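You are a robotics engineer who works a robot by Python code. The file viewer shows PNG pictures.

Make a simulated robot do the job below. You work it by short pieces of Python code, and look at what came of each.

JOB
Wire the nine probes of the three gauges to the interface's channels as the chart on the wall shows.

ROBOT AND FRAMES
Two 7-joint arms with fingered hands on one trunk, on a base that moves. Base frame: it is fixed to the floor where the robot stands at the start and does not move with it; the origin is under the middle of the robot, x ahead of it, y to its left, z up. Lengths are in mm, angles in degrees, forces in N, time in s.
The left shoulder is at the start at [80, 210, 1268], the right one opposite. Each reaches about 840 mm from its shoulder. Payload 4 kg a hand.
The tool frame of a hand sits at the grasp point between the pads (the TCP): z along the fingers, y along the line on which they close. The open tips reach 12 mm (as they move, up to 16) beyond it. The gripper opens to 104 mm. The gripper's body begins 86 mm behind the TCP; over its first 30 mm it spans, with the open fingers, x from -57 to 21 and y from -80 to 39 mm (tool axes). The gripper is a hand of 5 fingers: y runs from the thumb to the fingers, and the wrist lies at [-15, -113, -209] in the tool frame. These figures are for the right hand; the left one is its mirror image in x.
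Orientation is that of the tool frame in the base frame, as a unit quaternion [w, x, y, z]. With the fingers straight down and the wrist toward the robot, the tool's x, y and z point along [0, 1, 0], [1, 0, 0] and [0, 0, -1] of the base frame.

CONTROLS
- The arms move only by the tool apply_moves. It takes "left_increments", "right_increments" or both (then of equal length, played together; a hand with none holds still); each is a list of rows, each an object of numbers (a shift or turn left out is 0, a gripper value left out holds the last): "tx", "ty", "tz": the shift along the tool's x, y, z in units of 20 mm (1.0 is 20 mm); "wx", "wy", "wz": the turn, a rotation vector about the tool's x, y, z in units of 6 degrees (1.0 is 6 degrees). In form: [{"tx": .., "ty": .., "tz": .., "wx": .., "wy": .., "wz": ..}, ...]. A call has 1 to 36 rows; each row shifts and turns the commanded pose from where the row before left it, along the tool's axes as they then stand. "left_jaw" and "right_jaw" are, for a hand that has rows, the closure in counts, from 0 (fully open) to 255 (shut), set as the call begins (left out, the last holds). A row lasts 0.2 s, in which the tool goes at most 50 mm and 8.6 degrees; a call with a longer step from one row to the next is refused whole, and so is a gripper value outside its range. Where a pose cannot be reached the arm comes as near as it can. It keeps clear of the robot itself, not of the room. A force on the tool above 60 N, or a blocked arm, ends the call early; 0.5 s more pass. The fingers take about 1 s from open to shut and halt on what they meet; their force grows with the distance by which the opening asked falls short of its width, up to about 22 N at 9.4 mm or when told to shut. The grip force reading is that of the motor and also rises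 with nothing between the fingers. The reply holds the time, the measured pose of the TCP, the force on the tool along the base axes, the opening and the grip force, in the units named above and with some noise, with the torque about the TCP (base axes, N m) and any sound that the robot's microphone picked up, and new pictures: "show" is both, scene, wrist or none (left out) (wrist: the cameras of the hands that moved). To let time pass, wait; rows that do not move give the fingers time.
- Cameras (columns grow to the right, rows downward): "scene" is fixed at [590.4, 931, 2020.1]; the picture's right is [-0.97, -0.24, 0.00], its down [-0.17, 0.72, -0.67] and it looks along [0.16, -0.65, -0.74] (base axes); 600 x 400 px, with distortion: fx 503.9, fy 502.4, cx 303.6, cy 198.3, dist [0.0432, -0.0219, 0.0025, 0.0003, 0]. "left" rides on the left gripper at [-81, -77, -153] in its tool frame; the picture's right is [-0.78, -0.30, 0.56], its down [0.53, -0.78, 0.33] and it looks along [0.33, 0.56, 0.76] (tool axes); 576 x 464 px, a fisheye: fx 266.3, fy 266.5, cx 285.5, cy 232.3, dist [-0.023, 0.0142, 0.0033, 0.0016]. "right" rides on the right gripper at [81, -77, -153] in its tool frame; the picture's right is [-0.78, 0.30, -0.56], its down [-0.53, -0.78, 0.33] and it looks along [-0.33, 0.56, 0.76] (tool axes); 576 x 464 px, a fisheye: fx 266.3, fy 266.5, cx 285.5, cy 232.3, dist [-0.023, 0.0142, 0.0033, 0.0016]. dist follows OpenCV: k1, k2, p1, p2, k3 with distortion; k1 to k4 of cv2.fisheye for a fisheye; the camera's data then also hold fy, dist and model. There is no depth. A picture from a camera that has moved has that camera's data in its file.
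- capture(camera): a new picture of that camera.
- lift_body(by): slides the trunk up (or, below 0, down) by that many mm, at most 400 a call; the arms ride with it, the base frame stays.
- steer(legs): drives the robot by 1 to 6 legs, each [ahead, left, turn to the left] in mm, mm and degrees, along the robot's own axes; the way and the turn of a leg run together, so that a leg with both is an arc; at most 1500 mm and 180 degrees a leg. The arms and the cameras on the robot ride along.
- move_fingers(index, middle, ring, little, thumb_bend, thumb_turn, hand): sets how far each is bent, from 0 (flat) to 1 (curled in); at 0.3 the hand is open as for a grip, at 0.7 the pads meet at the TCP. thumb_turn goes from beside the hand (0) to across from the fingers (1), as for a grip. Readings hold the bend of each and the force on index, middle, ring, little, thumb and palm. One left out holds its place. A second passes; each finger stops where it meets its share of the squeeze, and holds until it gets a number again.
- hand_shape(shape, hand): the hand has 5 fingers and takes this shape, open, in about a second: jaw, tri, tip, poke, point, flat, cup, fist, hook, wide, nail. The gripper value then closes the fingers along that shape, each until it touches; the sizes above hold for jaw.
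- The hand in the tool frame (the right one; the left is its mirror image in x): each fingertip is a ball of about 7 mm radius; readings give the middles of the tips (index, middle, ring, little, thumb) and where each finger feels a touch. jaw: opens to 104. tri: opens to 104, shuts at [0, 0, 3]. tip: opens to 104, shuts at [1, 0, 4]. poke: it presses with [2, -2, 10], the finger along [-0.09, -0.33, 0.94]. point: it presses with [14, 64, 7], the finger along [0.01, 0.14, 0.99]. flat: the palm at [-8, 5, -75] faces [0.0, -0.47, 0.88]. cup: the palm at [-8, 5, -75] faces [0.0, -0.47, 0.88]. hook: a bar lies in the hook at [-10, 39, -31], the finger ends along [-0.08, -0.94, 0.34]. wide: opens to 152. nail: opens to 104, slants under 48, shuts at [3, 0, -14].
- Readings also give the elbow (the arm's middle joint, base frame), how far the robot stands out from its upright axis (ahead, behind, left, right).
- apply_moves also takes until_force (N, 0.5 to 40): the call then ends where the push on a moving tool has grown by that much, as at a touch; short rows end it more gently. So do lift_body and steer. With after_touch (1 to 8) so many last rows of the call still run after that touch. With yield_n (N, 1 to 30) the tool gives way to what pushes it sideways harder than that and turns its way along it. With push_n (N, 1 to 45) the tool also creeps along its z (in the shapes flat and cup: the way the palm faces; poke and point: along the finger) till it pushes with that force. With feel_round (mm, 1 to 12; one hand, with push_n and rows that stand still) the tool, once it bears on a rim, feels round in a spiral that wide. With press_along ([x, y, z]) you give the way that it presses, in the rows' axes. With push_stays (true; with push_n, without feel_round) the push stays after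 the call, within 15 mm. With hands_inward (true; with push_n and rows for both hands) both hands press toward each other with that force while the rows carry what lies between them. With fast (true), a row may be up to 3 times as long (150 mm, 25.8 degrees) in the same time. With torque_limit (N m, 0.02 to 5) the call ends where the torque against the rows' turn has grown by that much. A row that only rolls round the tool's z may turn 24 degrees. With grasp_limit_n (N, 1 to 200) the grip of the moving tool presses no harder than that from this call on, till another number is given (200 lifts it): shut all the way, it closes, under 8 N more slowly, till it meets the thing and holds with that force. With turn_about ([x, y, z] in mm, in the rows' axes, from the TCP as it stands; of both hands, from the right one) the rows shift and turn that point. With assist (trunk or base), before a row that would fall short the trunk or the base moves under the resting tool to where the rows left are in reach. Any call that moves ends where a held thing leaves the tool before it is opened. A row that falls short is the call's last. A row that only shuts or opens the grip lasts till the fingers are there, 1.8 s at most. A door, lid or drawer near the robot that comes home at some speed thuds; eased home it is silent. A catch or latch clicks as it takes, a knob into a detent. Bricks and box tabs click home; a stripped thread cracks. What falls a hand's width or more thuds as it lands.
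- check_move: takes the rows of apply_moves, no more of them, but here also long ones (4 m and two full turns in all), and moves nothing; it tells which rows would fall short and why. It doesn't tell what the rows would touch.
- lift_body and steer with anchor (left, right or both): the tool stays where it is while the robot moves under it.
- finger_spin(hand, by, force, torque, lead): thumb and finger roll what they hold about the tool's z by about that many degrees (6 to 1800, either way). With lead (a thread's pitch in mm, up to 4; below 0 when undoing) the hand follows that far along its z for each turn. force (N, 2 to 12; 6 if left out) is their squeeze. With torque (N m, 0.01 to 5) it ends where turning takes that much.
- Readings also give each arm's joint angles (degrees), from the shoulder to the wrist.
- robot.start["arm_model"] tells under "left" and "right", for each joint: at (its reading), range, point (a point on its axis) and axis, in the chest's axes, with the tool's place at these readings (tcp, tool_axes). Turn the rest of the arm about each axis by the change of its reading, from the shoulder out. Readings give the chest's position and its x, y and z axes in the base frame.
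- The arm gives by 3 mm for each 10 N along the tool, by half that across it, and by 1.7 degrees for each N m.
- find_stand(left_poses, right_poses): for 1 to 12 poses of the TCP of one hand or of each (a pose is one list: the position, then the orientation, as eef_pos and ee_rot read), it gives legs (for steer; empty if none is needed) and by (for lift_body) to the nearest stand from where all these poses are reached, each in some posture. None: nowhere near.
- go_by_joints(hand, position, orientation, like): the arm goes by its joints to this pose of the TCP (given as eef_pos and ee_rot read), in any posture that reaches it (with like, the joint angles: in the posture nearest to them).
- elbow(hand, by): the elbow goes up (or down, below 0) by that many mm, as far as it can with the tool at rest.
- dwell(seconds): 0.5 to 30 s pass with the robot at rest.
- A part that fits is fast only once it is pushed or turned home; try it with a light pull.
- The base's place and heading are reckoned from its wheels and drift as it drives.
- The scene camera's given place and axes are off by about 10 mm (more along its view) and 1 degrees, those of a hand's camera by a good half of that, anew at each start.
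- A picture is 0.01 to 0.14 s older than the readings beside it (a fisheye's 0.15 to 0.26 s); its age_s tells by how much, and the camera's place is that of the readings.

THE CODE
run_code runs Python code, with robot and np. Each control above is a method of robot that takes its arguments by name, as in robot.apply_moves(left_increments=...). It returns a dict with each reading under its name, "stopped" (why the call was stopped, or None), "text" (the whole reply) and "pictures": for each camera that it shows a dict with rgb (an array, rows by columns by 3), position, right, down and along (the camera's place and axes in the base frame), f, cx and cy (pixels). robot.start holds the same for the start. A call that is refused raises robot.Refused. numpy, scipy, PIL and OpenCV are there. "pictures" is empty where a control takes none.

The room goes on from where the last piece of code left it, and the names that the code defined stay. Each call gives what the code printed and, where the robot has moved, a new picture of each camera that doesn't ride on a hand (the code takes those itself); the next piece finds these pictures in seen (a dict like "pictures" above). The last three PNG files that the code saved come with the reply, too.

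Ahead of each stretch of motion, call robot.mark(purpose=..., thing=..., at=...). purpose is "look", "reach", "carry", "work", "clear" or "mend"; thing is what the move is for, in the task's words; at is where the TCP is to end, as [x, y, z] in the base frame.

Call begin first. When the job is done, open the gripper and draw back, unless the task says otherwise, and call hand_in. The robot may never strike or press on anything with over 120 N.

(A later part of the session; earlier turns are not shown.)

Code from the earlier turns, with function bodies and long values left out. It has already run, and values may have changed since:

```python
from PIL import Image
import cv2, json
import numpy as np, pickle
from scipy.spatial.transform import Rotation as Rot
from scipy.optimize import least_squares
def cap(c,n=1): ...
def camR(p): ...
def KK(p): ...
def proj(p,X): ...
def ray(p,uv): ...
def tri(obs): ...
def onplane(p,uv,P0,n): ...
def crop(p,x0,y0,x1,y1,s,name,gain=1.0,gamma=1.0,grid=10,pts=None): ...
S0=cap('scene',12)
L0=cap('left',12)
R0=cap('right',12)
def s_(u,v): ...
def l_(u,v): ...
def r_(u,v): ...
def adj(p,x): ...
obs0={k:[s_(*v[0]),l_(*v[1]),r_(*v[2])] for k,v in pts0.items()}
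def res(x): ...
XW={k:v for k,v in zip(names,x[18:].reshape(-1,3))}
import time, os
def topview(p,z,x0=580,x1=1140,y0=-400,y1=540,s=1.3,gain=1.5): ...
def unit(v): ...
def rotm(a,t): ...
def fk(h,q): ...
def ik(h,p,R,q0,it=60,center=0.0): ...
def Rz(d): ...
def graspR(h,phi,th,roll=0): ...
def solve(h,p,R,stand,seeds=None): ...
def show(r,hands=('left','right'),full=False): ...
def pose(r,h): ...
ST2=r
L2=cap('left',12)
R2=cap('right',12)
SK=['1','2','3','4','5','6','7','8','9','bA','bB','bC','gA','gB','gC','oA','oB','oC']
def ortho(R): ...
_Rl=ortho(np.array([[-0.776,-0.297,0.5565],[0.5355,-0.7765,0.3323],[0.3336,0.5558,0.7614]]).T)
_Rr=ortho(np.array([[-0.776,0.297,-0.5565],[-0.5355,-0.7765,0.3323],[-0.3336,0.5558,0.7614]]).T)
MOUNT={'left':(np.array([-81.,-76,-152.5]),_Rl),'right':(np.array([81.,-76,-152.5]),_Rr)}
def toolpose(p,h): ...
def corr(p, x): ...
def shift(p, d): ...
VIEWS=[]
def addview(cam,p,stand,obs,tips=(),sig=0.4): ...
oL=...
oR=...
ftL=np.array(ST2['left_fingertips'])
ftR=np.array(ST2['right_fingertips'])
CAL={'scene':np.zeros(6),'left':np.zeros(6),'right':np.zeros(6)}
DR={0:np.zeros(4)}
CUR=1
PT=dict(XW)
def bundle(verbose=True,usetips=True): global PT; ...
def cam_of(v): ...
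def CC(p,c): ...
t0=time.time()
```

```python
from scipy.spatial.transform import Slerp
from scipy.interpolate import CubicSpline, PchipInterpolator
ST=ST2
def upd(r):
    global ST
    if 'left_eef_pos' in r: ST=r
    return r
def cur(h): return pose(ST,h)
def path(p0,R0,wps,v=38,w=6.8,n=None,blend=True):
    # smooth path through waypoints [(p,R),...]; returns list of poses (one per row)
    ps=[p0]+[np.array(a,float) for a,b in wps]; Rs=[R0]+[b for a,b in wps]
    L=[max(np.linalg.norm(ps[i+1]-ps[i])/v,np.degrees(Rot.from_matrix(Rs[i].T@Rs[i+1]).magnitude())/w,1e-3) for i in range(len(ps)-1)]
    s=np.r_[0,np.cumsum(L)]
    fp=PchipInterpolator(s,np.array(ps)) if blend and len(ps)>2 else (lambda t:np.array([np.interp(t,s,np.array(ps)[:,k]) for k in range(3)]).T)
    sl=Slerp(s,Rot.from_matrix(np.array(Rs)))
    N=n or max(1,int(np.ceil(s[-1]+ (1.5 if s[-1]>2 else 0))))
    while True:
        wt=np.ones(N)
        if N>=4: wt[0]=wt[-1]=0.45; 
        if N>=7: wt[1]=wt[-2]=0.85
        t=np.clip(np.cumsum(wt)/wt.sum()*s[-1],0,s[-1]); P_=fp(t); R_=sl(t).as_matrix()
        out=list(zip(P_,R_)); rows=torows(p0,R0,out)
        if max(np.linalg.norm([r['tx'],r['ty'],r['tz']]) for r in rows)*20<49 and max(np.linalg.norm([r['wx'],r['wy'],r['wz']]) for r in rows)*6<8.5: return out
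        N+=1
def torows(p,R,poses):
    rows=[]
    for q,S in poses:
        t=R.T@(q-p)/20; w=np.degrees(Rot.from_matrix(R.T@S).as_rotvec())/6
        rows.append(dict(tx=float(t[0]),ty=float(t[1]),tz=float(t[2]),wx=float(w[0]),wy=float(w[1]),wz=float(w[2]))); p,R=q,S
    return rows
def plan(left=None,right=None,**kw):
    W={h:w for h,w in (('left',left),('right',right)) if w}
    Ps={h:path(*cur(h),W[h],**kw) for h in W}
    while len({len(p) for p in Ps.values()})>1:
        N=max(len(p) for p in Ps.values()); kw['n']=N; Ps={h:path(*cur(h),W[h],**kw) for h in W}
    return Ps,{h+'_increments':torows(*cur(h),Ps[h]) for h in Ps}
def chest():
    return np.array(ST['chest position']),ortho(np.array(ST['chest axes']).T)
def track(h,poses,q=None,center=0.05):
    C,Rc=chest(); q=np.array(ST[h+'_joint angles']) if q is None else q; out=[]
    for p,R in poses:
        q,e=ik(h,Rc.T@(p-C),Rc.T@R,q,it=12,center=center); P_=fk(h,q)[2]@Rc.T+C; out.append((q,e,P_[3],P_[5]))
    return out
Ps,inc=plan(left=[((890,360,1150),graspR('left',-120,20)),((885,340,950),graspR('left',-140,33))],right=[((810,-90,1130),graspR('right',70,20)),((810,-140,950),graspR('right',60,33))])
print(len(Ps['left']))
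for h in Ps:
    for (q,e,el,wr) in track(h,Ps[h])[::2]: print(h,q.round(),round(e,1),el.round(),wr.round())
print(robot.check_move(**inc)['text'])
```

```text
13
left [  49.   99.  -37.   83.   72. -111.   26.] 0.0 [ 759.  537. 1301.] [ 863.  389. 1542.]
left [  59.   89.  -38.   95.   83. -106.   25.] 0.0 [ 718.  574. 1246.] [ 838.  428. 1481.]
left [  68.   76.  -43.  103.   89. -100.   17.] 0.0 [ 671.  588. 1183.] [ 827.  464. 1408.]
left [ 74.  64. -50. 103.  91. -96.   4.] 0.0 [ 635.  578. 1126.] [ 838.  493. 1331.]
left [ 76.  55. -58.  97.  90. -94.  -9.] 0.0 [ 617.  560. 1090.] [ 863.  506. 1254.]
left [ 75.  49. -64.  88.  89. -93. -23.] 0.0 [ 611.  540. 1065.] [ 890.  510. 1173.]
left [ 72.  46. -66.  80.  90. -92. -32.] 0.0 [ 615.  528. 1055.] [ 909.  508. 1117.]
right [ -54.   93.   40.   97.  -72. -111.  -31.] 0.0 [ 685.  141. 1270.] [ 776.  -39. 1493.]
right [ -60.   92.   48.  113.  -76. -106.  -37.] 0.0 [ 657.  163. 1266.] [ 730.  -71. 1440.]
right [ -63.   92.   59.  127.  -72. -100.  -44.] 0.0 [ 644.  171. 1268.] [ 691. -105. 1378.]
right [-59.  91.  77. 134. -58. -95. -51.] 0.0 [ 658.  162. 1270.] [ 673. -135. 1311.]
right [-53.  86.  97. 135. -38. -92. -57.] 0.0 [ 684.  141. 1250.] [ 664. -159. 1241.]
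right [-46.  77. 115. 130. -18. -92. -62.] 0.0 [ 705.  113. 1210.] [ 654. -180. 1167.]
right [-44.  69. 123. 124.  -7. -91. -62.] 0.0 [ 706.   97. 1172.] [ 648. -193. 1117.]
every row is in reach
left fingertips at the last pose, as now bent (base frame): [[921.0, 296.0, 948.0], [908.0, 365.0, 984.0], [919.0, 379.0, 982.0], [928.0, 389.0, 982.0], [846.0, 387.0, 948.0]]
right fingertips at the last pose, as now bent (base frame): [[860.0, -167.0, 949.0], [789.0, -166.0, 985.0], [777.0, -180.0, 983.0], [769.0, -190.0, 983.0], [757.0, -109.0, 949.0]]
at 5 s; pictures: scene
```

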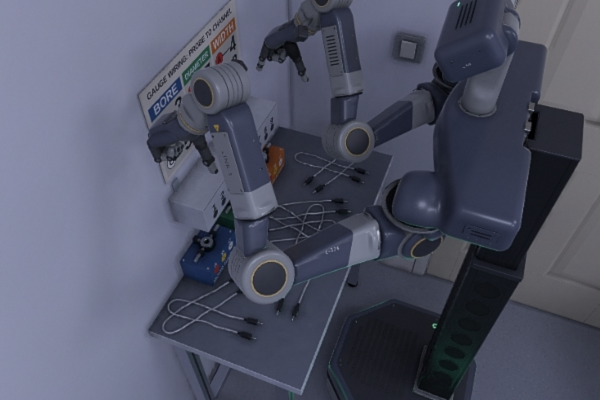

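```python
TH=35
def frame():
    global O_,N_,U_,HD
    A=np.array([PT[k] for k in SK]); c=A[:,:2].mean(0); _,_,vt=np.linalg.svd(A[:,:2]-c); l=vt[0]*np.sign(vt[0][1])
    U_=np.r_[l,0]; N_=np.array([l[1],-l[0],0]); O_=np.r_[c,0]; HD=np.degrees(np.arctan2(N_[1],N_[0]))
frame(); ZT=797
def uvz(X): X=np.atleast_2d(X)-O_; return np.c_[X@U_,-X@N_,X[:,2]]
def W(u,v,z): return O_+u*U_-v*N_+np.array([0,0,z])
print(HD,uvz([PT[k] for k in SK+['tBL','tFL','tFR','cDC']]))
BOX=dict(iface=([-232,-110,995],[232,0,1085]),gauges=([-255,-110,790],[255,0,878]),dials=([-240,-100,790],[240,-25,915]),table=([-440,-110,760],[430,335,800]),wall=([-900,-400,0],[900,-95,2500]),rwall=([-900,-400,0],[-520,900,2500]))
HS=np.array([(0,20,-25,9),(3,33,-50,10),(5,35,-80,14),(-12,25,-35,9),(-30,20,-38,9),(-46,10,-48,9),(-20,20,-85,20),(-42,10,-90,16),(0,-28,-25,10),(0,-40,-55,13),(0,-40,-85,20),(-15,-30,-110,36),(-15,-55,-135,40),(-15,-80,-168,45),(-15,-113,-209,52),(85,-83,-162,24),(50,-70,-150,14)],float)
def clear(h,p,R,el=None,wr=None):
    S=HS.copy()
    if h=='left': S[:,0]*=-1
    X=p+S[:,:3]@R.T; rad=S[:,3]
    if el is not None:
        t=np.linspace(0,1,6)[:,None]; X=np.r_[X,el+(wr-el)*t]; rad=np.r_[rad,58,55,50,48,48,50]
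    Q=uvz(X); best=(1e9,)
    for k,(lo,hi) in BOX.items():
        d=np.linalg.norm(np.maximum(np.maximum(np.array(lo)-Q,Q-np.array(hi)),0),axis=1)-rad
        if d.min()<best[0]: best=(round(d.min()),k,int(d.argmin()))
    return best
def solveNow(h,p,R,seeds=None):
    C,Rc=chest(); return solve(h,np.array(p,float),R,(C[0],C[1],np.degrees(np.arctan2(Rc[1,0],Rc[0,0])),C[2]),seeds)
def jpath(h,q1,n=10,q0=None):
    C,Rc=chest(); q0=np.array(ST[h+'_joint angles']) if q0 is None else q0
    for t in np.linspace(0,1,n+1):
        x,R,P_,A=fk(h,q0+(q1-q0)*t); P_=P_@Rc.T+C; x=Rc@x+C
        print('  ',round(t,2),x.round(),'elb',P_[3].round(),clear(h,x,Rc@R,P_[3],P_[5]))
pR=np.array([820,-140,950.]); RR_=graspR('right',60,TH)
o=solveNow('right',pR,RR_)
for a in o: print(round(a[0]),a[1].round(),a[2].round())
jpath('right',o[0][1])
for (p,R),(q,e,el,wr) in zip(Ps['left'],track('left',Ps['left'])): print(clear('left',p,R,el,wr),end=' ')
```

```text
-7.153905447332599 [[ 176.67   -0.19 1029.37]
 [ 131.98    0.18 1029.39]
 [  87.72    0.53 1029.39]
 [  43.72    0.45 1029.4 ]
 [  -0.35    0.43 1029.41]
 [ -44.99    0.05 1029.39]
 [ -88.81    0.24 1029.39]
 [-133.11    0.39 1029.4 ]
 [-177.29    0.53 1029.39]
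 [ 223.33    0.04  841.75]
 [ 180.7     0.01  841.76]
 [ 138.47   -0.45  841.78]
 [  42.85   -0.21  841.73]
 [   0.91   -0.42  841.74]
 [ -41.8    -0.7   841.76]
 [-137.86   -0.48  841.74]
 [-179.93   -0.24  841.75]
 [-222.18   -0.14  841.76]
 [ 429.9   -95.79  795.38]
 [ 428.44  330.97  797.2 ]
 [-430.83  326.55  795.35]
 [  36.47  -96.58 1175.74]]
25 [ -2. -10.  26. 122.  32. -72.  15.] [420. -71. 977.]
25 [-63.  39. 116. 122.  13. -90. -27.] [ 587.   87. 1043.]
24 [-60.  43. 116. 122.  11. -91. -31.] [ 601.   92. 1055.]
24 [-60.  44. 116. 122.  10. -91. -32.] [ 605.   94. 1058.]
   0.0 [ 898.  -31. 1300.] elb [ 703.  124. 1263.] (127, 'wall', 2)
   0.1 [ 928.  -49. 1260.] elb [ 716.  101. 1210.] (99, 'wall', 2)
   0.2 [ 950.  -70. 1219.] elb [ 718.   74. 1158.] (78, 'wall', 2)
   0.3 [ 964.  -91. 1176.] elb [ 709.   43. 1111.] (65, 'wall', 2)
   0.4 [ 967. -112. 1133.] elb [ 689.   11. 1068.] (62, 'wall', 2)
   0.5 [ 961. -130. 1090.] elb [ 659.  -18. 1031.] (25, 'iface', 0)
   0.6 [ 945. -143. 1050.] elb [ 620.  -44. 1002.] (-4, 'iface', 3)
   0.7 [ 921. -151. 1014.] elb [574. -63. 982.] (10, 'iface', 1)
   0.8 [ 890. -153.  984.] elb [524. -74. 971.] (40, 'iface', 1)
   0.9 [ 856. -149.  962.] elb [471. -77. 969.] (76, 'iface', 1)
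   1.0 [ 820. -140.  950.] elb [419. -71. 977.] (115, 'iface', 1)
(102, 'wall', 2) (120, 'wall', 2) (139, 'wall', 2) (155, 'wall', 2) (167, 'wall', 2) (163, 'iface', 0) (145, 'iface', 0) (127, 'iface', 1) (112, 'iface', 1) (100, 'iface', 2) (93, 'iface', 2) (89, 'iface', 2) (86, 'iface', 2)
at 5 s; pictures: none, as the robot has not moved
```

```python
def go(left=None,right=None,v=38,w=6.8,blend=True,chk=True,n=None,**kw):
    Ps,inc=plan(left,right,v=v,w=w,blend=blend,n=n)
    if chk:
        t=robot.check_move(**inc)['text']
        if not t.startswith('every row is in reach'): print(t); raise RuntimeError('not in reach')
    r=upd(robot.apply_moves(**inc,**kw)); show(r,list(Ps))
    for h in Ps:
        p,R=cur(h); print('   err',h,p-Ps[h][-1][0],np.degrees(Rot.from_matrix(R@Ps[h][-1][1].T).as_rotvec()),'rows',len(Ps[h]))
    return r
robot.mark(purpose='reach',thing='plugs of the leads on the table',at=[880,340,1000])
r=go(left=[((890,360,1170),graspR('left',-120,20)),((880,340,1000),graspR('left',-140,TH))],right=[((800,-90,1190),graspR('right',78,15)),((775,-150,1080),graspR('right',70,TH))],left_jaw=180,right_jaw=180)
show(r,full=True)
L3=cap('left',10); R3=cap('right',10); ST3=r
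for h,p in [('left',L3),('right',R3)]: print(toolpose(p,h)[0]-cur(h)[0])
def tipsW(h,p): tp,tR=toolpose(p,h); return tp+np.array(ST[h+'_fingertips'])[[0,4]]@tR.T
crop(L3,176,0,576,400,3,'a.png',gain=1.3,grid=20,pts=proj(CC(L3,'left'),np.r_[[PT[k] for k in PT],tipsW('left',L3)]))
crop(R3,0,0,400,400,3,'b.png',gain=1.4,grid=20,pts=proj(CC(R3,'right'),np.r_[[PT[k] for k in PT],tipsW('right',R3)]))
```

```text
t 8.6 stopped None
left pos [880.5, 340.5, 999.3] F [-0.3, 0.2, 0.2] w 27.4 gf 0.2 ff [0.0, 0.1, 0.0, 0.0, 0.0, 0.0] q [71.8, 49.0, -62.0, 84.7, 93.4, -97.0, -24.8] elb [623.6, 537.3, 1062.8]
right pos [775.0, -149.8, 1080.6] F [-0.4, 0.5, 0.1] w 32.8 gf 0.0 ff [0.0, 0.0, 0.0, 0.0, 0.1, 0.1] q [-21.7, 106.8, 104.6, 133.5, -58.5, -104.0, -87.0] elb [763.1, 7.8, 1356.6]
   err left [ 0.5  0.5 -0.7] [ 0.15 -0.16 -0.06] rows 12
   err right [-0.   0.2  0.6] [ 0.12 -0.01 -0.08] rows 12
t 8.6 stopped None
left pos [880.5, 340.5, 999.3] F [-0.3, 0.2, 0.2] w 27.4 gf 0.2 ff [0.0, 0.1, 0.0, 0.0, 0.0, 0.0] q [71.8, 49.0, -62.0, 84.7, 93.4, -97.0, -24.8] elb [623.6, 537.3, 1062.8]
   bend [0.57, 0.93, 0.95, 0.96, 0.6, 1.0] tips [[-0.2, 21.2, 4.1], [9.0, -4.1, -47.3], [25.2, -6.0, -54.9], [36.2, -9.0, -62.2], [0.6, -23.2, 3.2]]
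right pos [775.0, -149.8, 1080.6] F [-0.4, 0.5, 0.1] w 32.8 gf 0.0 ff [0.0, 0.0, 0.0, 0.0, 0.1, 0.1] q [-21.7, 106.8, 104.6, 133.5, -58.5, -104.0, -87.0] elb [763.1, 7.8, 1356.6]
   bend [0.58, 0.93, 0.95, 0.96, 0.57, 1.0] tips [[0.4, 21.3, 4.2], [-9.2, -4.4, -47.0], [-25.2, -7.3, -54.8], [-35.2, -9.2, -61.8], [0.0, -23.0, 2.9]]
[0.34 0.71 0.15]
[-0.51  0.09  0.82]
at 9 s; pictures: scene, a.png, b.png
```

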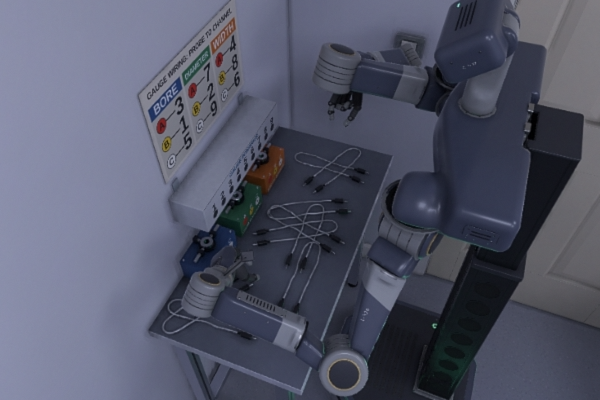

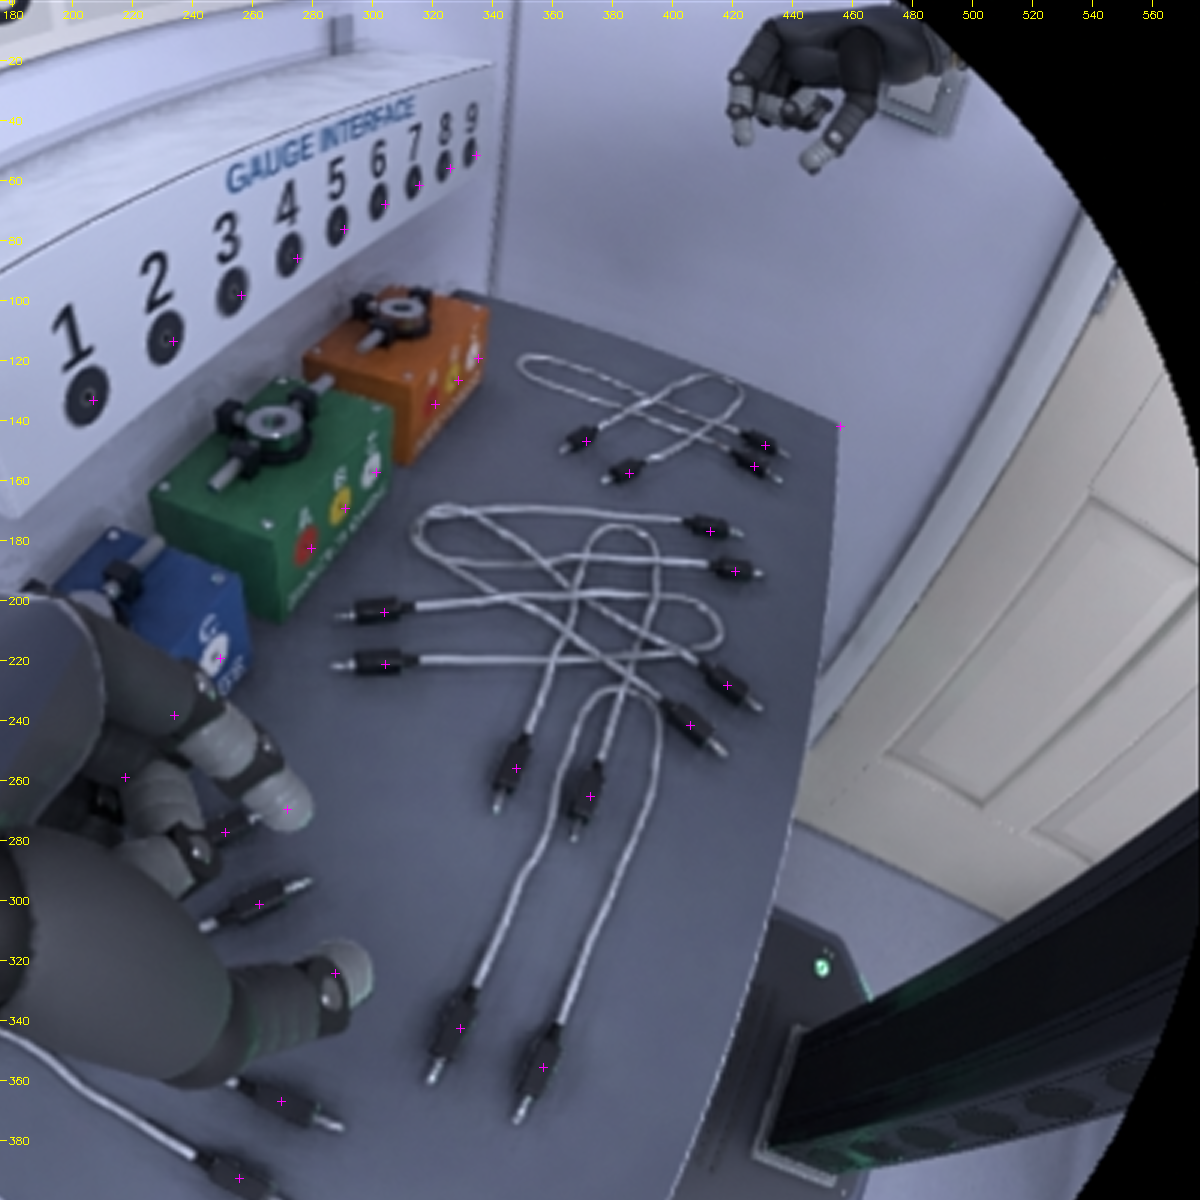

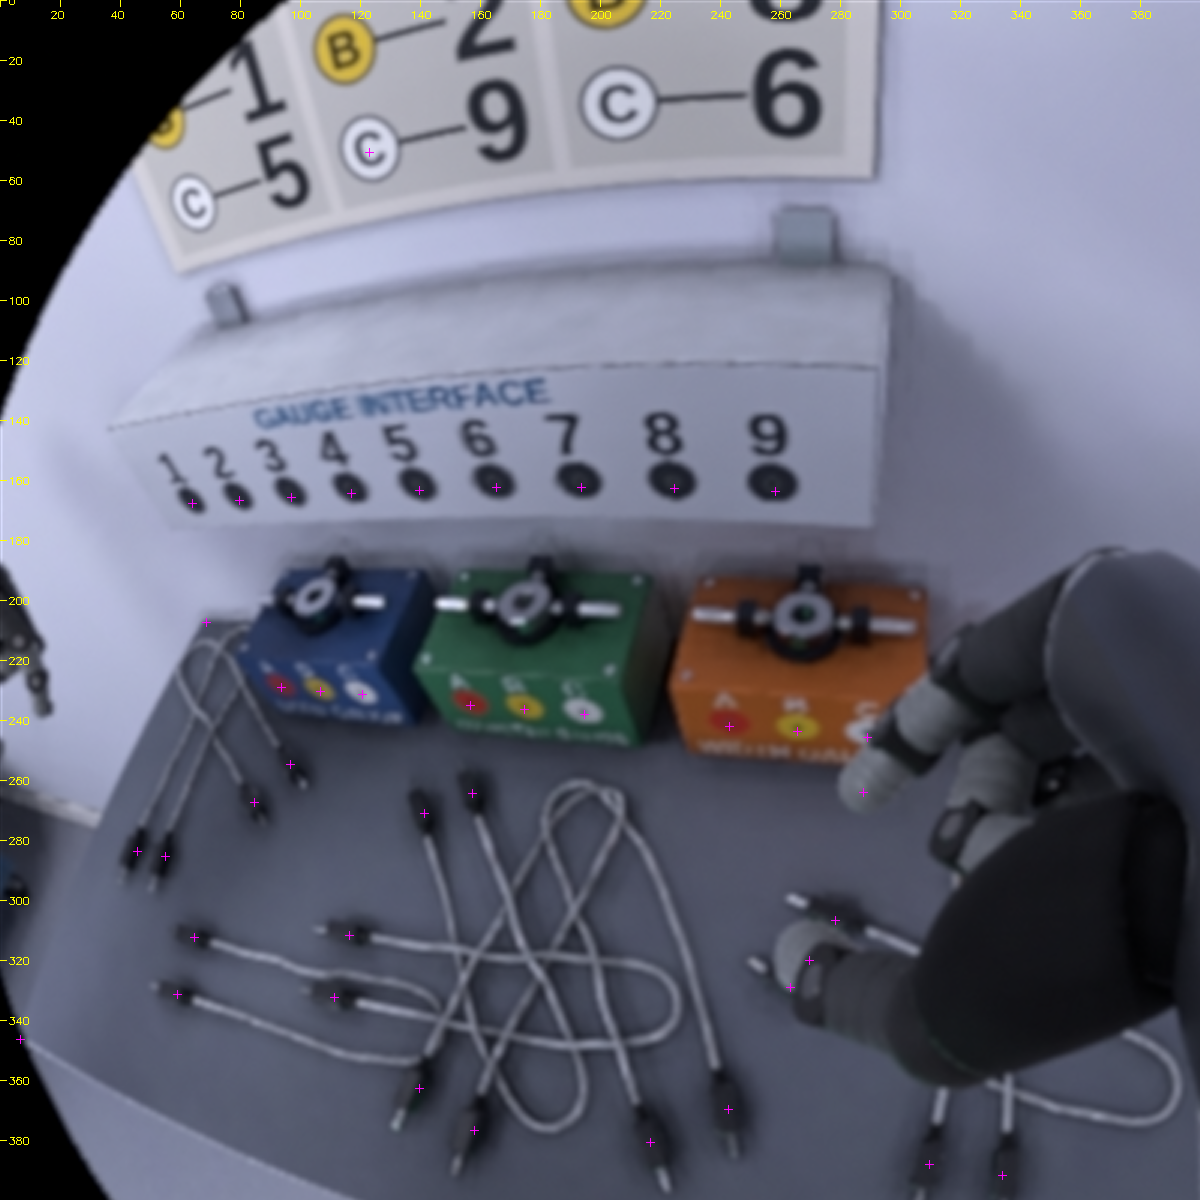

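```python
def rect(p,c,a,b,ha,hb,s):
    A,B=np.meshgrid(np.arange(-ha*s,ha*s+1)/s,np.arange(-hb*s,hb*s+1)/s)
    X=np.array(c)+A[...,None]*a+B[...,None]*b; uv=proj(p,X.reshape(-1,3)).astype(np.float32).reshape(A.shape+(2,))
    return cv2.remap(p['rgb'].astype(np.float32),uv[...,0],uv[...,1],cv2.INTER_CUBIC)
Z=np.array([0,0,1.])
def u8(a,g=1.4,gm=1.0): return (255*np.clip(a*g/255,0,1)**gm).astype(np.uint8)
Lc,Rc_=CC(L3,'left'),CC(R3,'right')
rows=[np.hstack([rect(p,PT[k],-U_,-Z,16,16,4) for k in ks]) for p in (Lc,Rc_) for ks in (SK[:9],SK[9:])]
Image.fromarray(u8(np.vstack(rows),1.6,0.8)).save('a.png')
crop(L3,280,155,440,290,7.5,'b.png',gain=1.5)
crop(L3,225,230,385,390,7,'c.png',gain=1.8,gamma=0.7)
```

```text
at 9 s; pictures: a.png, b.png, c.png
```

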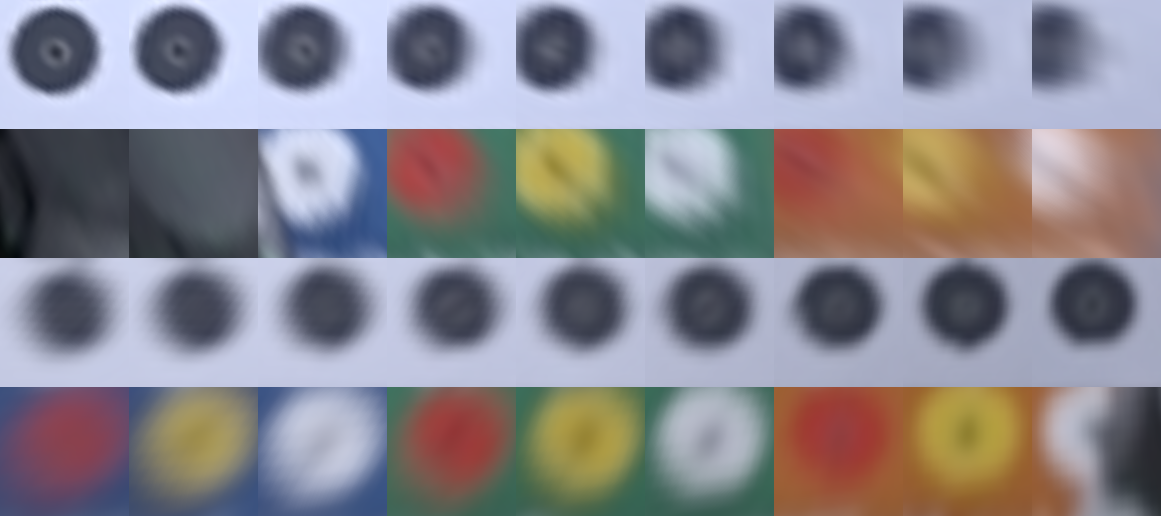

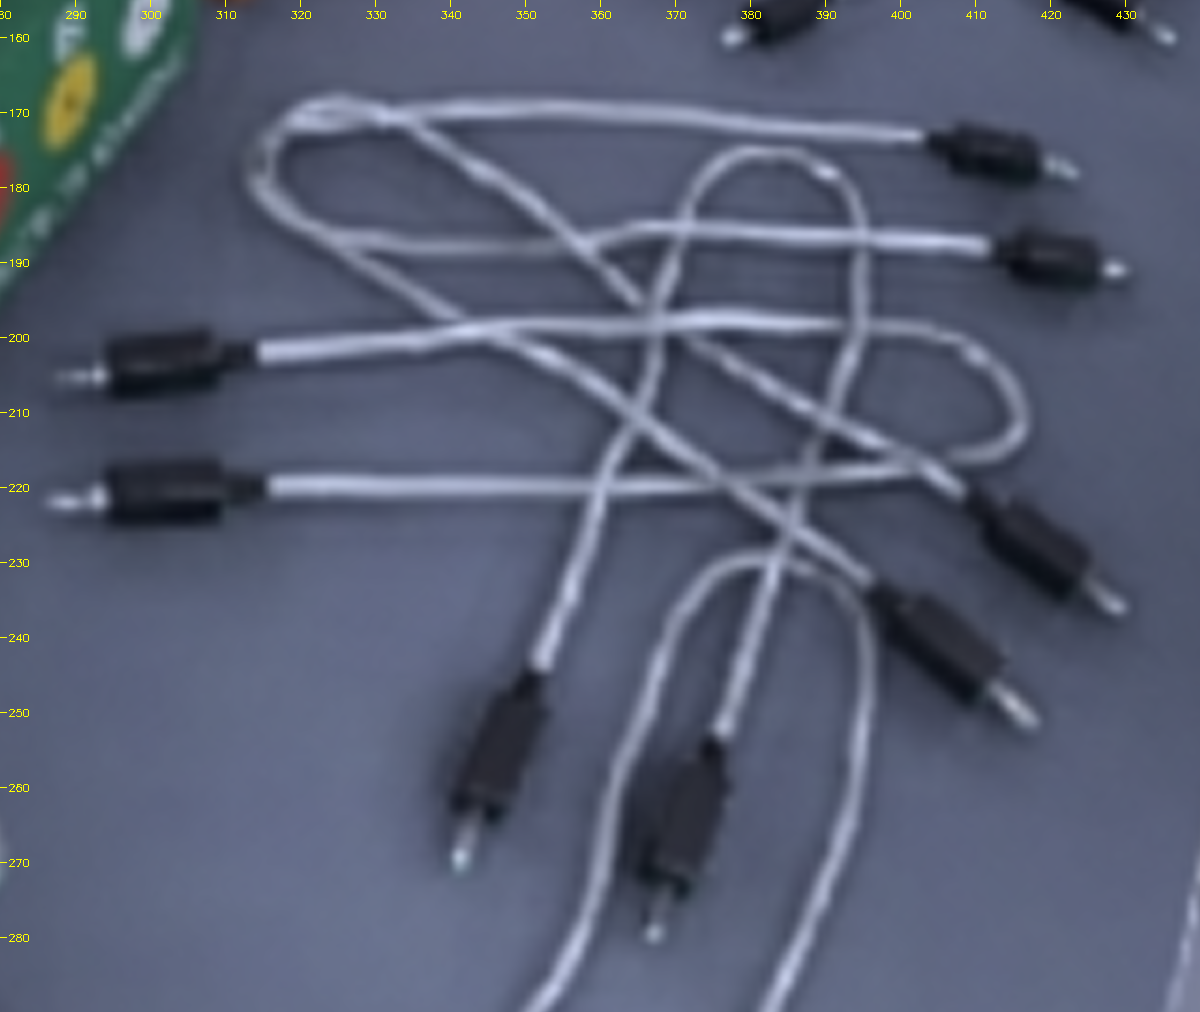

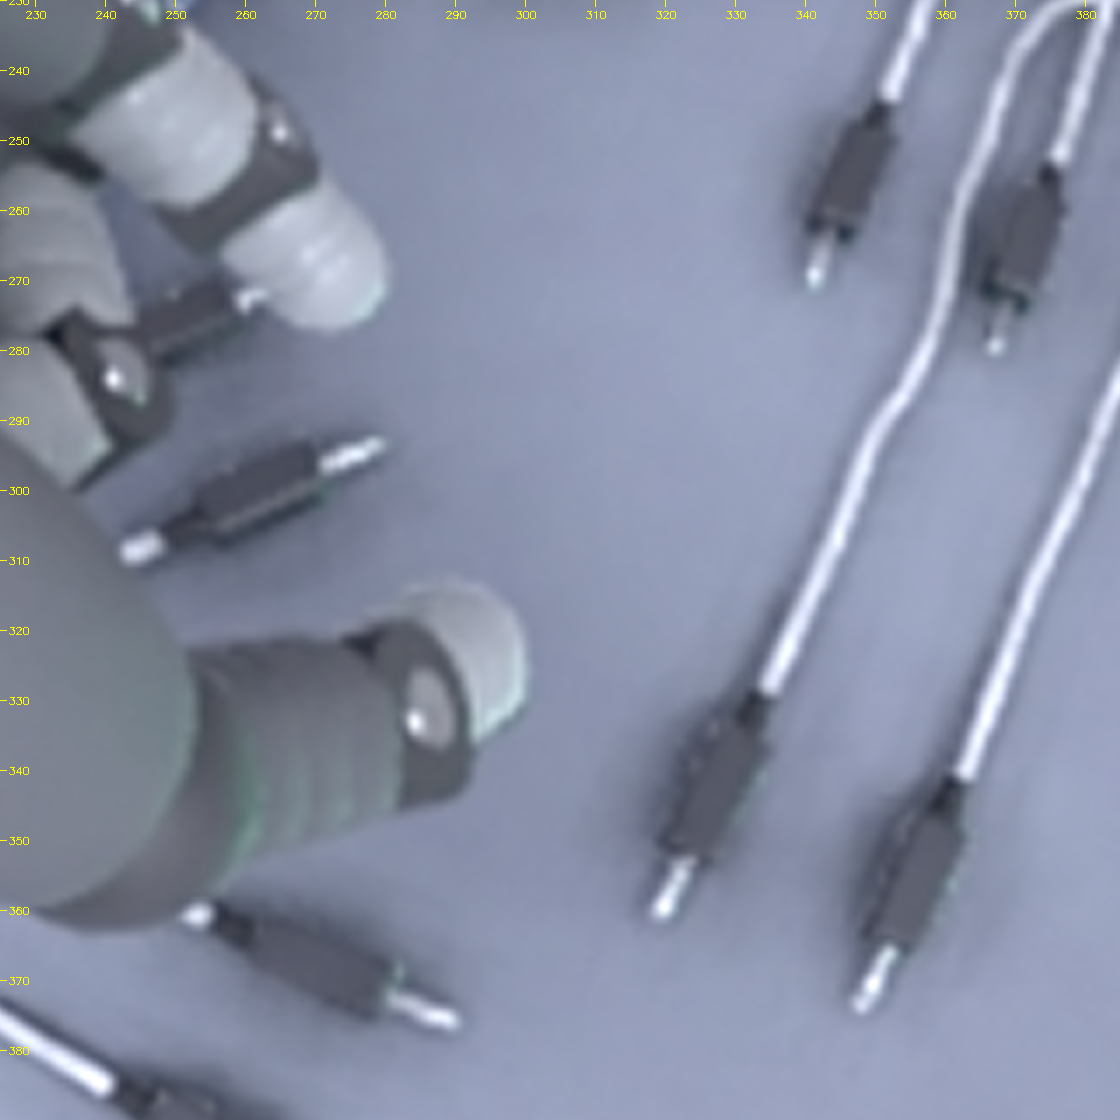

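```python
def sample(p,X):
    uv=proj(p,X.reshape(-1,3)).astype(np.float32).reshape(X.shape[:-1]+(2,))
    return cv2.remap(p['rgb'].astype(np.float32),uv[...,0],uv[...,1],cv2.INTER_CUBIC)
def disc(p,k,c0=None,it=4):
    c=np.array(PT[k] if c0 is None else c0,float); an=np.linspace(0,2*np.pi,48,endpoint=False); rr=np.arange(4,19,0.25)
    D=np.cos(an)[:,None]*U_+np.sin(an)[:,None]*Z
    for i in range(it):
        I=sample(p,c+D[:,None,:]*rr[None,:,None])
        cin=np.median(I[:,(rr>5.5)&(rr<8)].reshape(-1,3),0); cout=np.median(I[:,(rr>15)&(rr<18)].reshape(-1,3),0)
        d=cin-cout; s=(I-cout)@d/(d@d); pts=[]
        for j in range(len(an)):
            kk=np.where((s[j,:-1]>=0.5)&(s[j,1:]<0.5)&(rr[:-1]>5))[0]
            if len(kk):
                m=kk[np.argmin(abs(rr[kk]-11.5))]; r_=rr[m]+0.25*(s[j,m]-.5)/(s[j,m]-s[j,m+1]); pts.append((r_*np.cos(an[j]),r_*np.sin(an[j])))
        if len(pts)<20: return None
        pts=np.array(pts); so=least_squares(lambda x:np.hypot(pts[:,0]-x[0],pts[:,1]-x[1])-x[2],[0,0,11],loss='cauchy',f_scale=0.4)
        c=c+so.x[0]*U_+so.x[1]*Z
    return c,proj(p,c)[0],so.x[2],np.median(abs(so.fun)),len(pts)
def discs(p,ks=SK,verbose=True):
    out={}
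    for k in ks:
        uv=proj(p,PT[k])[0]
        if not(8<uv[0]<p['rgb'].shape[1]-8 and 8<uv[1]<p['rgb'].shape[0]-8): continue
        d=disc(p,k)
        if d is None: continue
        ok=9<d[2]<14 and d[3]<0.9 and d[4]>=30
        if verbose: print(k,uvz(d[0])[0]-uvz(PT[k])[0],'R %.1f res %.2f n %d'%d[2:],ok)
        if ok: out[k]=(d[1][0],d[1][1],0.25)
    return out
oL3=discs(Lc,[k for k in SK if k not in('bA','bB')]); print(); oR3=discs(Rc_,SK[:-1])
```

```text
1 [ 2.37 -0.    3.35] R 10.9 res 0.08 n 48 True
2 [3.88 0.   3.68] R 10.8 res 0.07 n 48 True
3 [5.33 0.   4.  ] R 10.7 res 0.11 n 48 True
4 [ 5.87 -0.    4.06] R 10.6 res 0.11 n 48 True
5 [6.92 0.   4.03] R 10.5 res 0.10 n 48 True
6 [ 7.65 -0.    3.95] R 10.5 res 0.13 n 48 True
7 [ 8.85 -0.    4.13] R 10.6 res 0.09 n 48 True
8 [10.47 -0.    4.3 ] R 10.8 res 0.20 n 48 True
9 [12.63  0.    4.54] R 10.9 res 0.28 n 48 True
bC [3.65 0.   6.5 ] R 12.2 res 0.27 n 48 True
gA [ 5.76 -0.    7.34] R 12.0 res 0.23 n 48 True
gB [ 6.21 -0.    7.55] R 12.2 res 0.21 n 46 True
gC [7.21 0.   7.09] R 12.4 res 0.30 n 48 True
oA [10.72  0.    7.02] R 11.6 res 0.44 n 48 True
oB [ 4.11 -0.    3.35] R 13.9 res 0.68 n 33 True

1 [-1.02  0.    2.77] R 10.5 res 0.14 n 48 True
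2 [-1.03  0.    3.16] R 10.5 res 0.14 n 48 True
3 [-1.21  0.    3.66] R 10.5 res 0.08 n 48 True
4 [-1.18 -0.    3.77] R 10.5 res 0.15 n 48 True
5 [-0.93  0.    3.86] R 10.5 res 0.09 n 48 True
6 [0.07 0.   3.78] R 10.6 res 0.10 n 48 True
7 [-0.02  0.    3.99] R 10.5 res 0.10 n 48 True
8 [ 0.52 -0.    4.34] R 10.6 res 0.07 n 48 True
9 [0.81 0.   4.74] R 10.6 res 0.08 n 48 True
bA [-1.7   0.    3.52] R 12.0 res 0.53 n 48 True
bB [-1.52  0.    4.15] R 12.4 res 0.34 n 48 True
bC [-0.69 -0.    3.32] R 12.6 res 0.25 n 48 True
gA [-1.52 -0.    3.64] R 12.1 res 0.29 n 48 True
gB [-1.39 -0.    3.93] R 12.7 res 0.23 n 48 True
gC [-0.3  -0.    4.12] R 12.7 res 0.21 n 48 True
oA [-0.44 -0.    4.37] R 12.1 res 0.28 n 48 True
oB [-0.21  0.    5.39] R 12.6 res 0.15 n 45 True
at 9 s; pictures: none, as the robot has not moved
```

```python
oL3.pop('oB'); oL3.pop('oA')
def c3(x0,y0,s,d,sig): return {k:(x0+u/s,y0+v/s,sig) for k,(u,v) in d.items()}
oL3.update(c3(176,0,3,{'tFR':(838,424),'M1a':(453,1026),'M1b':(540,1059),'M2a':(513,763),'M2b':(585,792),'M3a':(382,610),'M3b':(382,662),'M4a':(688,722),'M4b':(723,682),'M5a':(732,570),'M5b':(707,526),'R1a':(581,439),'R1b':(627,472),'R2a':(748,463),'R2b':(761,442),'L1b':(256,903),'L2a':(276,1101)},1.0))
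oR3.update(c3(0,0,3,{'cDC':(370,148),'tFL':(20,1040),'tBL':(203,620),'M1a':(196,935),'M1b':(181,994),'M2a':(349,934),'M2b':(334,995),'M3a':(473,792),'M3b':(423,811),'M4a':(418,1083),'M4b':(474,1124),'M5a':(650,1136),'M5b':(725,1103),'L1a':(291,761),'L1b':(252,800),'L2a':(166,853),'L2b':(137,848)},1.0))
fl=np.array(ST3['left_fingertips']); fr=np.array(ST3['right_fingertips'])
addview('left',L3,1,oL3,[(fl[0],(225+328/7,230+270/7),1.0),(fl[4],(225+455/7,230+655/7),1.0)])
addview('right',R3,1,oR3,[(fr[0],(868/3,783/3),1.0),(fr[4],(808/3,953/3),1.0)])
for v,p in zip(VIEWS[:3],[S0,L0,R0]):
    q=cam_of(v); q['rgb']=p['rgb']
    o=discs(q,verbose=False); print(v['cam'],len(o),np.array([np.array(o[k][:2])-v['obs'][k][:2] for k in o]).mean(0))
    if v['cam']!='scene': v['obs'].update(o)
for v in VIEWS[3:5]:
    for k in SK:
        if k in v['obs']: v['obs'][k]=v['obs'][k][:2]+(1.2,)
bundle(); frame(); print(HD)
for k in PT: print(k,PT[k],uvz(PT[k])[0])
```

```text
scene 18 [ 0.01 -0.19]
left 18 [-0.02  0.11]
right 18 [-0.06 -0.02]
scene [-1.36 -0.3  -0.08] [-11.26   9.02   0.51]
left [-0.04 -0.1   0.08] [ 6.33 -7.88  2.47]
right [ 0.19  0.54 -0.11] [ 0.42 -1.11  9.09]
drift {0: array([3.28, 3.51, 0.01, 0.3 ])}
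scene 0 40 rms 0.33 worst tFL 0.8 e [-0.01 -0.   -0.  ] [-0.02  0.02  0.  ] tips []
left 0 40 rms 0.29 worst M4b 0.7 e [-0.01 -0.06 -0.06] [0.01 0.02 0.17] tips []
right 0 40 rms 0.33 worst tFR 0.9 e [0.01 0.06 0.03] [ 0.12  0.05 -0.15] tips []
left 1 27 rms 0.79 worst tFL 1.5 e [ 0.07  0.02 -0.02] [-0.02 -0.25 -0.14] tips [-0.02 -0.4   0.19 -0.39]
right 1 38 rms 1.18 worst 9 3.5 e [ 0.06 -0.05 -0.07] [-0.09 -0.35 -0.09] tips [-0.56 -1.12  1.35 -1.65]
left 1 30 rms 0.51 worst M1b 1.4 e [-0.03  0.08  0.08] [0.41 0.02 0.03] tips [-0.2   0.58 -1.98  0.59]
right 1 34 rms 0.49 worst M1b 1.5 e [-0.05  0.01  0.04] [-0.06  0.15  0.25] tips [-1.12  1.05  0.7   0.6 ]
-7.066839235114785
1 [1012.1   223.37 1029.32] [ 176.38    0.14 1029.32]
2 [1006.63  179.54 1029.32] [ 132.21    0.17 1029.32]
3 [1001.19  135.84 1029.32] [  88.17    0.2  1029.32]
4 [ 995.76   91.98 1029.34] [  43.98    0.18 1029.34]
5 [ 990.34   48.31 1029.32] [  -0.02    0.19 1029.32]
6 [ 984.98    4.49 1029.35] [ -44.18    0.12 1029.35]
7 [ 979.5   -39.25 1029.34] [ -88.26    0.18 1029.34]
8 [ 974.03  -82.97 1029.36] [-132.32    0.23 1029.36]
9 [ 968.79 -126.83 1029.33] [-176.48    0.03 1029.33]
bA [1017.96  269.13  841.82] [222.51  -0.05 841.82]
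bB [1012.94  227.25  841.85] [180.33  -0.22 841.85]
bC [1007.77  185.29  841.87] [138.06  -0.25 841.87]
gA [995.86  90.15 841.77] [ 42.17  -0.13 841.77]
gB [990.82  48.34 841.83] [  0.06  -0.28 841.83]
gC [985.67   6.64 841.86] [-41.95  -0.3  841.86]
oA [973.17 -88.77 841.79] [-138.18    0.37  841.79]
oB [ 968.62 -130.62  841.85] [-180.27   -0.27  841.85]
oC [ 963.49 -172.25  841.85] [-222.21   -0.29  841.85]
tBL [1137.83  461.85  796.24] [428.51 -95.3  796.24]
tFR [ 613.62 -337.59  797.01] [-429.34  326.57  797.01]
tFL [715.39 512.95 797.08] [427.26 330.22 797.08]
L1a [970.18 262.51 807.41] [210.06  46.55 807.41]
L1b [937.31 290.91 805.7 ] [234.2   82.67 805.7 ]
L2a [887.84 375.92 804.  ] [312.48 142.22 804.  ]
L2b [890.62 417.23 802.22] [353.82 144.54 802.22]
M1a [825.59 313.81 805.87] [243.19 196.36 805.87]
M1b [781.66 317.93 805.23] [241.87 240.45 805.23]
M2a [841.63 168.58 806.14] [101.03 162.57 806.14]
M2b [798.37 171.35 806.47] [ 98.46 205.84 806.47]
M3a [947.03  92.38 807.33] [ 38.38  48.59 807.33]
M3b [932.73 128.56 805.3 ] [ 72.53  67.24 805.3 ]
M4a [748.65 100.87 804.71] [ 22.39 246.52 804.71]
M4b [728.51  61.45 805.  ] [-19.2  261.65 805.  ]
M5a [730.26 -43.88 807.34] [-123.52  246.95  807.34]
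M5b [750.58 -85.29 803.52] [-162.11  221.7   803.52]
R1a [ 860.82 -148.58  804.6 ] [-211.36  104.51  804.6 ]
R1b [ 820.66 -121.79  805.21] [-189.71  147.65  805.21]
R2a [ 715.63 -192.09  804.56] [-272.4   243.24  804.56]
R2b [ 704.61 -230.61  806.35] [-311.99  249.44  806.35]
cDC [1090.69   72.51 1175.01] [  36.33  -96.42 1175.01]
at 9 s; pictures: none, as the robot has not moved
```

```python
from scipy.ndimage import gaussian_filter
DIM=dict(Lb=28.,w=12.,Lr=10.,rr=3.5,Lp=15.,rp=2.,rc=2.)
BLUR={'left':0.6,'right':1.1,'scene':0.7}
_a=np.linspace(0,2*np.pi,10,endpoint=False)
def cyl(x0,x1,r0,r1): return np.r_[np.c_[np.full(10,x0),r0*np.cos(_a),r0*np.sin(_a)],np.c_[np.full(10,x1),r1*np.cos(_a),r1*np.sin(_a)]]
def prims(D):
    h=D['Lb']/2;w=D['w']/2
    return [('pin',cyl(h,h+D['Lp'],D['rp'],D['rp']*0.9),h+5),('body',np.array([(a,b,c) for a in(-h,h) for b in(-w,w) for c in (-w,w)]),0),('rel',cyl(-h-D['Lr'],-h,D['rr']*0.9,D['rr']*1.1),-h-5),('cab',cyl(-h-D['Lr']-14,-h-D['Lr'],D['rc'],D['rc']),-h-D['Lr']-5)]
SS=6
def render(p,c,R,roi,D,blur):
    x0,y0,x1,y1=roi; lab=np.zeros(((y1-y0)*SS,(x1-x0)*SS),np.uint8); cam=R.T@(p['position']-c)
    def fill(V,val,img=lab):
        uv=(proj(p,c+V@R.T)-[x0-0.5,y0-0.5])*SS-0.5
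        cv2.fillConvexPoly(img,cv2.convexHull(np.round(uv*16).astype(np.int32)),val,cv2.LINE_8,4)
    pr=prims(D); h=D['Lb']/2; w=D['w']/2
    order=[3,2,1,0] if cam[0]>h else ([0,1,2,3] if cam[0]<-h else [0,3,2,1])
    for i in order:
        fill(pr[i][1],i+1)
        if i==1 and cam[2]>w: fill(pr[1][1][1::2],5)
    out=[]
    for i in range(1,6):
        m=cv2.resize((lab==i).astype(np.float32),(x1-x0,y1-y0),interpolation=cv2.INTER_AREA); out.append(cv2.GaussianBlur(m,(0,0),blur))
    sh=np.zeros_like(lab); V=pr[1][1].copy(); V[:,2]=-w; fill(V,1,sh); sh=cv2.resize(sh.astype(np.float32),(x1-x0,y1-y0),interpolation=cv2.INTER_AREA)
    sc=p['f']/np.linalg.norm(cam); bgm=1-np.sum(out,0)
    out+= [cv2.GaussianBlur(sh,(0,0),3*sc)*bgm,cv2.GaussianBlur(sh,(0,0),8*sc)*bgm]
    return out
def plugR(phi,pitch=0,roll=0): return Rz(phi)@rotm(np.array([0,1.,0]),np.radians(-pitch))@rotm(np.array([1.,0,0]),np.radians(roll))
class PF:
    def __init__(s,p,cam,c,R,mask=None,margin=4):
        s.p=p; s.blur=BLUR[cam]; V=np.vstack([v for n,v,_ in prims(DIM)[:3]]); V=np.r_[V,V-[5,0,0]]; uv=proj(p,c+V@R.T)
        sc=p['f']/np.linalg.norm(p['position']-c); m=int(np.ceil(margin*sc+1))
        x0,y0=np.maximum(np.floor(uv.min(0)).astype(int)-m-5,0); x1,y1=np.minimum(np.ceil(uv.max(0)).astype(int)+m+6,p['rgb'].shape[1::-1]); s.roi=(x0,y0,x1,y1)
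        M=np.zeros((y1-y0,x1-x0),np.uint8); cv2.fillConvexPoly(M,cv2.convexHull(np.round(uv-[x0,y0]).astype(np.int32)),1); M=cv2.dilate(M,cv2.getStructuringElement(cv2.MORPH_ELLIPSE,(2*m+1,2*m+1)))>0
        if mask is not None: M&=~mask[y0:y1,x0:x1]
        s.M=M; s.I=p['rgb'][y0:y1,x0:x1].mean(2); s.yy,s.xx=np.mgrid[:y1-y0,:x1-x0]/30.
    def res(s,c,R,D=None,extra=0,img=False):
        L=render(s.p,c,R,s.roi,D or DIM,s.blur+extra); A=np.stack(L+[np.ones_like(s.xx),s.xx,s.yy],-1)
        co=np.linalg.lstsq(A[s.M],s.I[s.M],rcond=None)[0]
        if img: return A@co
        return (A[s.M]@co-s.I[s.M])/4
def lsq(f,x0,step,it=8,fs=2.0):
    x=np.array(x0,float); step=np.array(step,float)
    for i in range(it):
        r=f(x); J=np.array([(f(x+np.eye(len(x))[j]*step[j])-f(x-np.eye(len(x))[j]*step[j]))/2 for j in range(len(x))]).T
        w=1/(1+(r/fs)**2); H=J.T@(J*w[:,None]); d=-np.linalg.solve(H+1e-3*np.trace(H)/len(x)*np.eye(len(x)),J.T@(w*r))
        best=min([(np.log1p((f(x+a*d*step)/fs)**2).sum(),a) for a in (1,2.0)]); x=x+best[1]*d*step
        if np.abs(d).max()<0.05: break
    return x
def sidebyside(F,c,R,s=6,g=2.0):
    a=np.hstack([F.I,F.res(c,R,img=True)*F.M]); return cv2.resize(u8(a,g,0.8),None,fx=s,fy=s,interpolation=cv2.INTER_CUBIC)
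def montage(ims,name,Wd=1200):
    rows=[];row=[];w=0
    for im in ims:
        if im.ndim==2: im=np.dstack([im]*3)
        if w+im.shape[1]>Wd and row: rows.append(row);row=[];w=0
        row.append(im);w+=im.shape[1]
    rows.append(row); H=sum(max(i.shape[0] for i in r) for r in rows); o=np.zeros((H,max(sum(i.shape[1] for i in r) for r in rows),3),np.uint8); y=0
    for r in rows:
        x=0
        for i in r: o[y:y+i.shape[0],x:x+i.shape[1]]=i; x+=i.shape[1]
        y+=max(i.shape[0] for i in r)
    Image.fromarray(o).save(name)
def vcam(i,p): q=cam_of(VIEWS[i]); q['rgb']=p['rgb']; return q
Lc,Rc_=vcam(5,L3),vcam(6,R3)
ims=[]; PL={}
for k,ph in dict(M1a=86,M1b=86,M3a=20,M3b=22,M4a=160,M4b=160,M2a=88).items():
    c=PT[k].copy(); R=plugR(ph); c+=2*R[:,0]
    Fs=[PF(Lc,'left',c,R),PF(Rc_,'right',c,R)]
    x=lsq(lambda x:np.concatenate([F.res(x[:3],plugR(x[3]),extra=0.7) for F in Fs]),np.r_[c,ph],[.5,.5,.5,1.5],it=4,fs=5)
    Fs=[PF(Lc,'left',x[:3],plugR(x[3])),PF(Rc_,'right',x[:3],plugR(x[3]))]
    def f(x):
        D=dict(DIM,Lb=x[5],w=x[6],Lr=x[7],Lp=x[8],rr=x[9],rp=x[10]); return np.concatenate([F.res(x[:3],plugR(x[3],x[4]),D) for F in Fs])
    x=lsq(f,np.r_[x,0,28,12,10,15,3.5,2],[.4,.4,.4,1,1,.5,.4,.5,.5,.3,.2]); print(k,x); PL[k]=x
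    ims.append(sidebyside(Fs[0],x[:3],plugR(x[3],x[4]),4))
montage(ims,'a.png')
```

```text
M1a [824.83 316.98 803.7   85.18  -0.15  28.47  11.05  10.67  11.79   2.98   0.98]
M1b [780.75 320.6  804.61  84.84   2.33  28.64   9.44   9.98  13.47   2.4    1.1 ]
M3a [948.38  93.17 805.44  25.83  -6.82  26.27  11.18  10.89  11.81   3.82   0.72]
M3b [934.39 130.47 805.03  25.1   -2.82  26.46  11.26  11.53  13.46   3.77   0.97]
M4a [747.24 103.24 807.07 156.74  -4.62  29.45   9.58   8.09  14.82   2.21   0.75]
M4b [725.1   63.59 806.52 160.02  -2.89  27.93  10.26  10.26  12.26   4.13  -0.17]
M2a [841.26 170.65 805.    85.4   -3.39  27.64  11.91   9.35  11.97   3.37   0.74]
at 9 s; pictures: a.png
```

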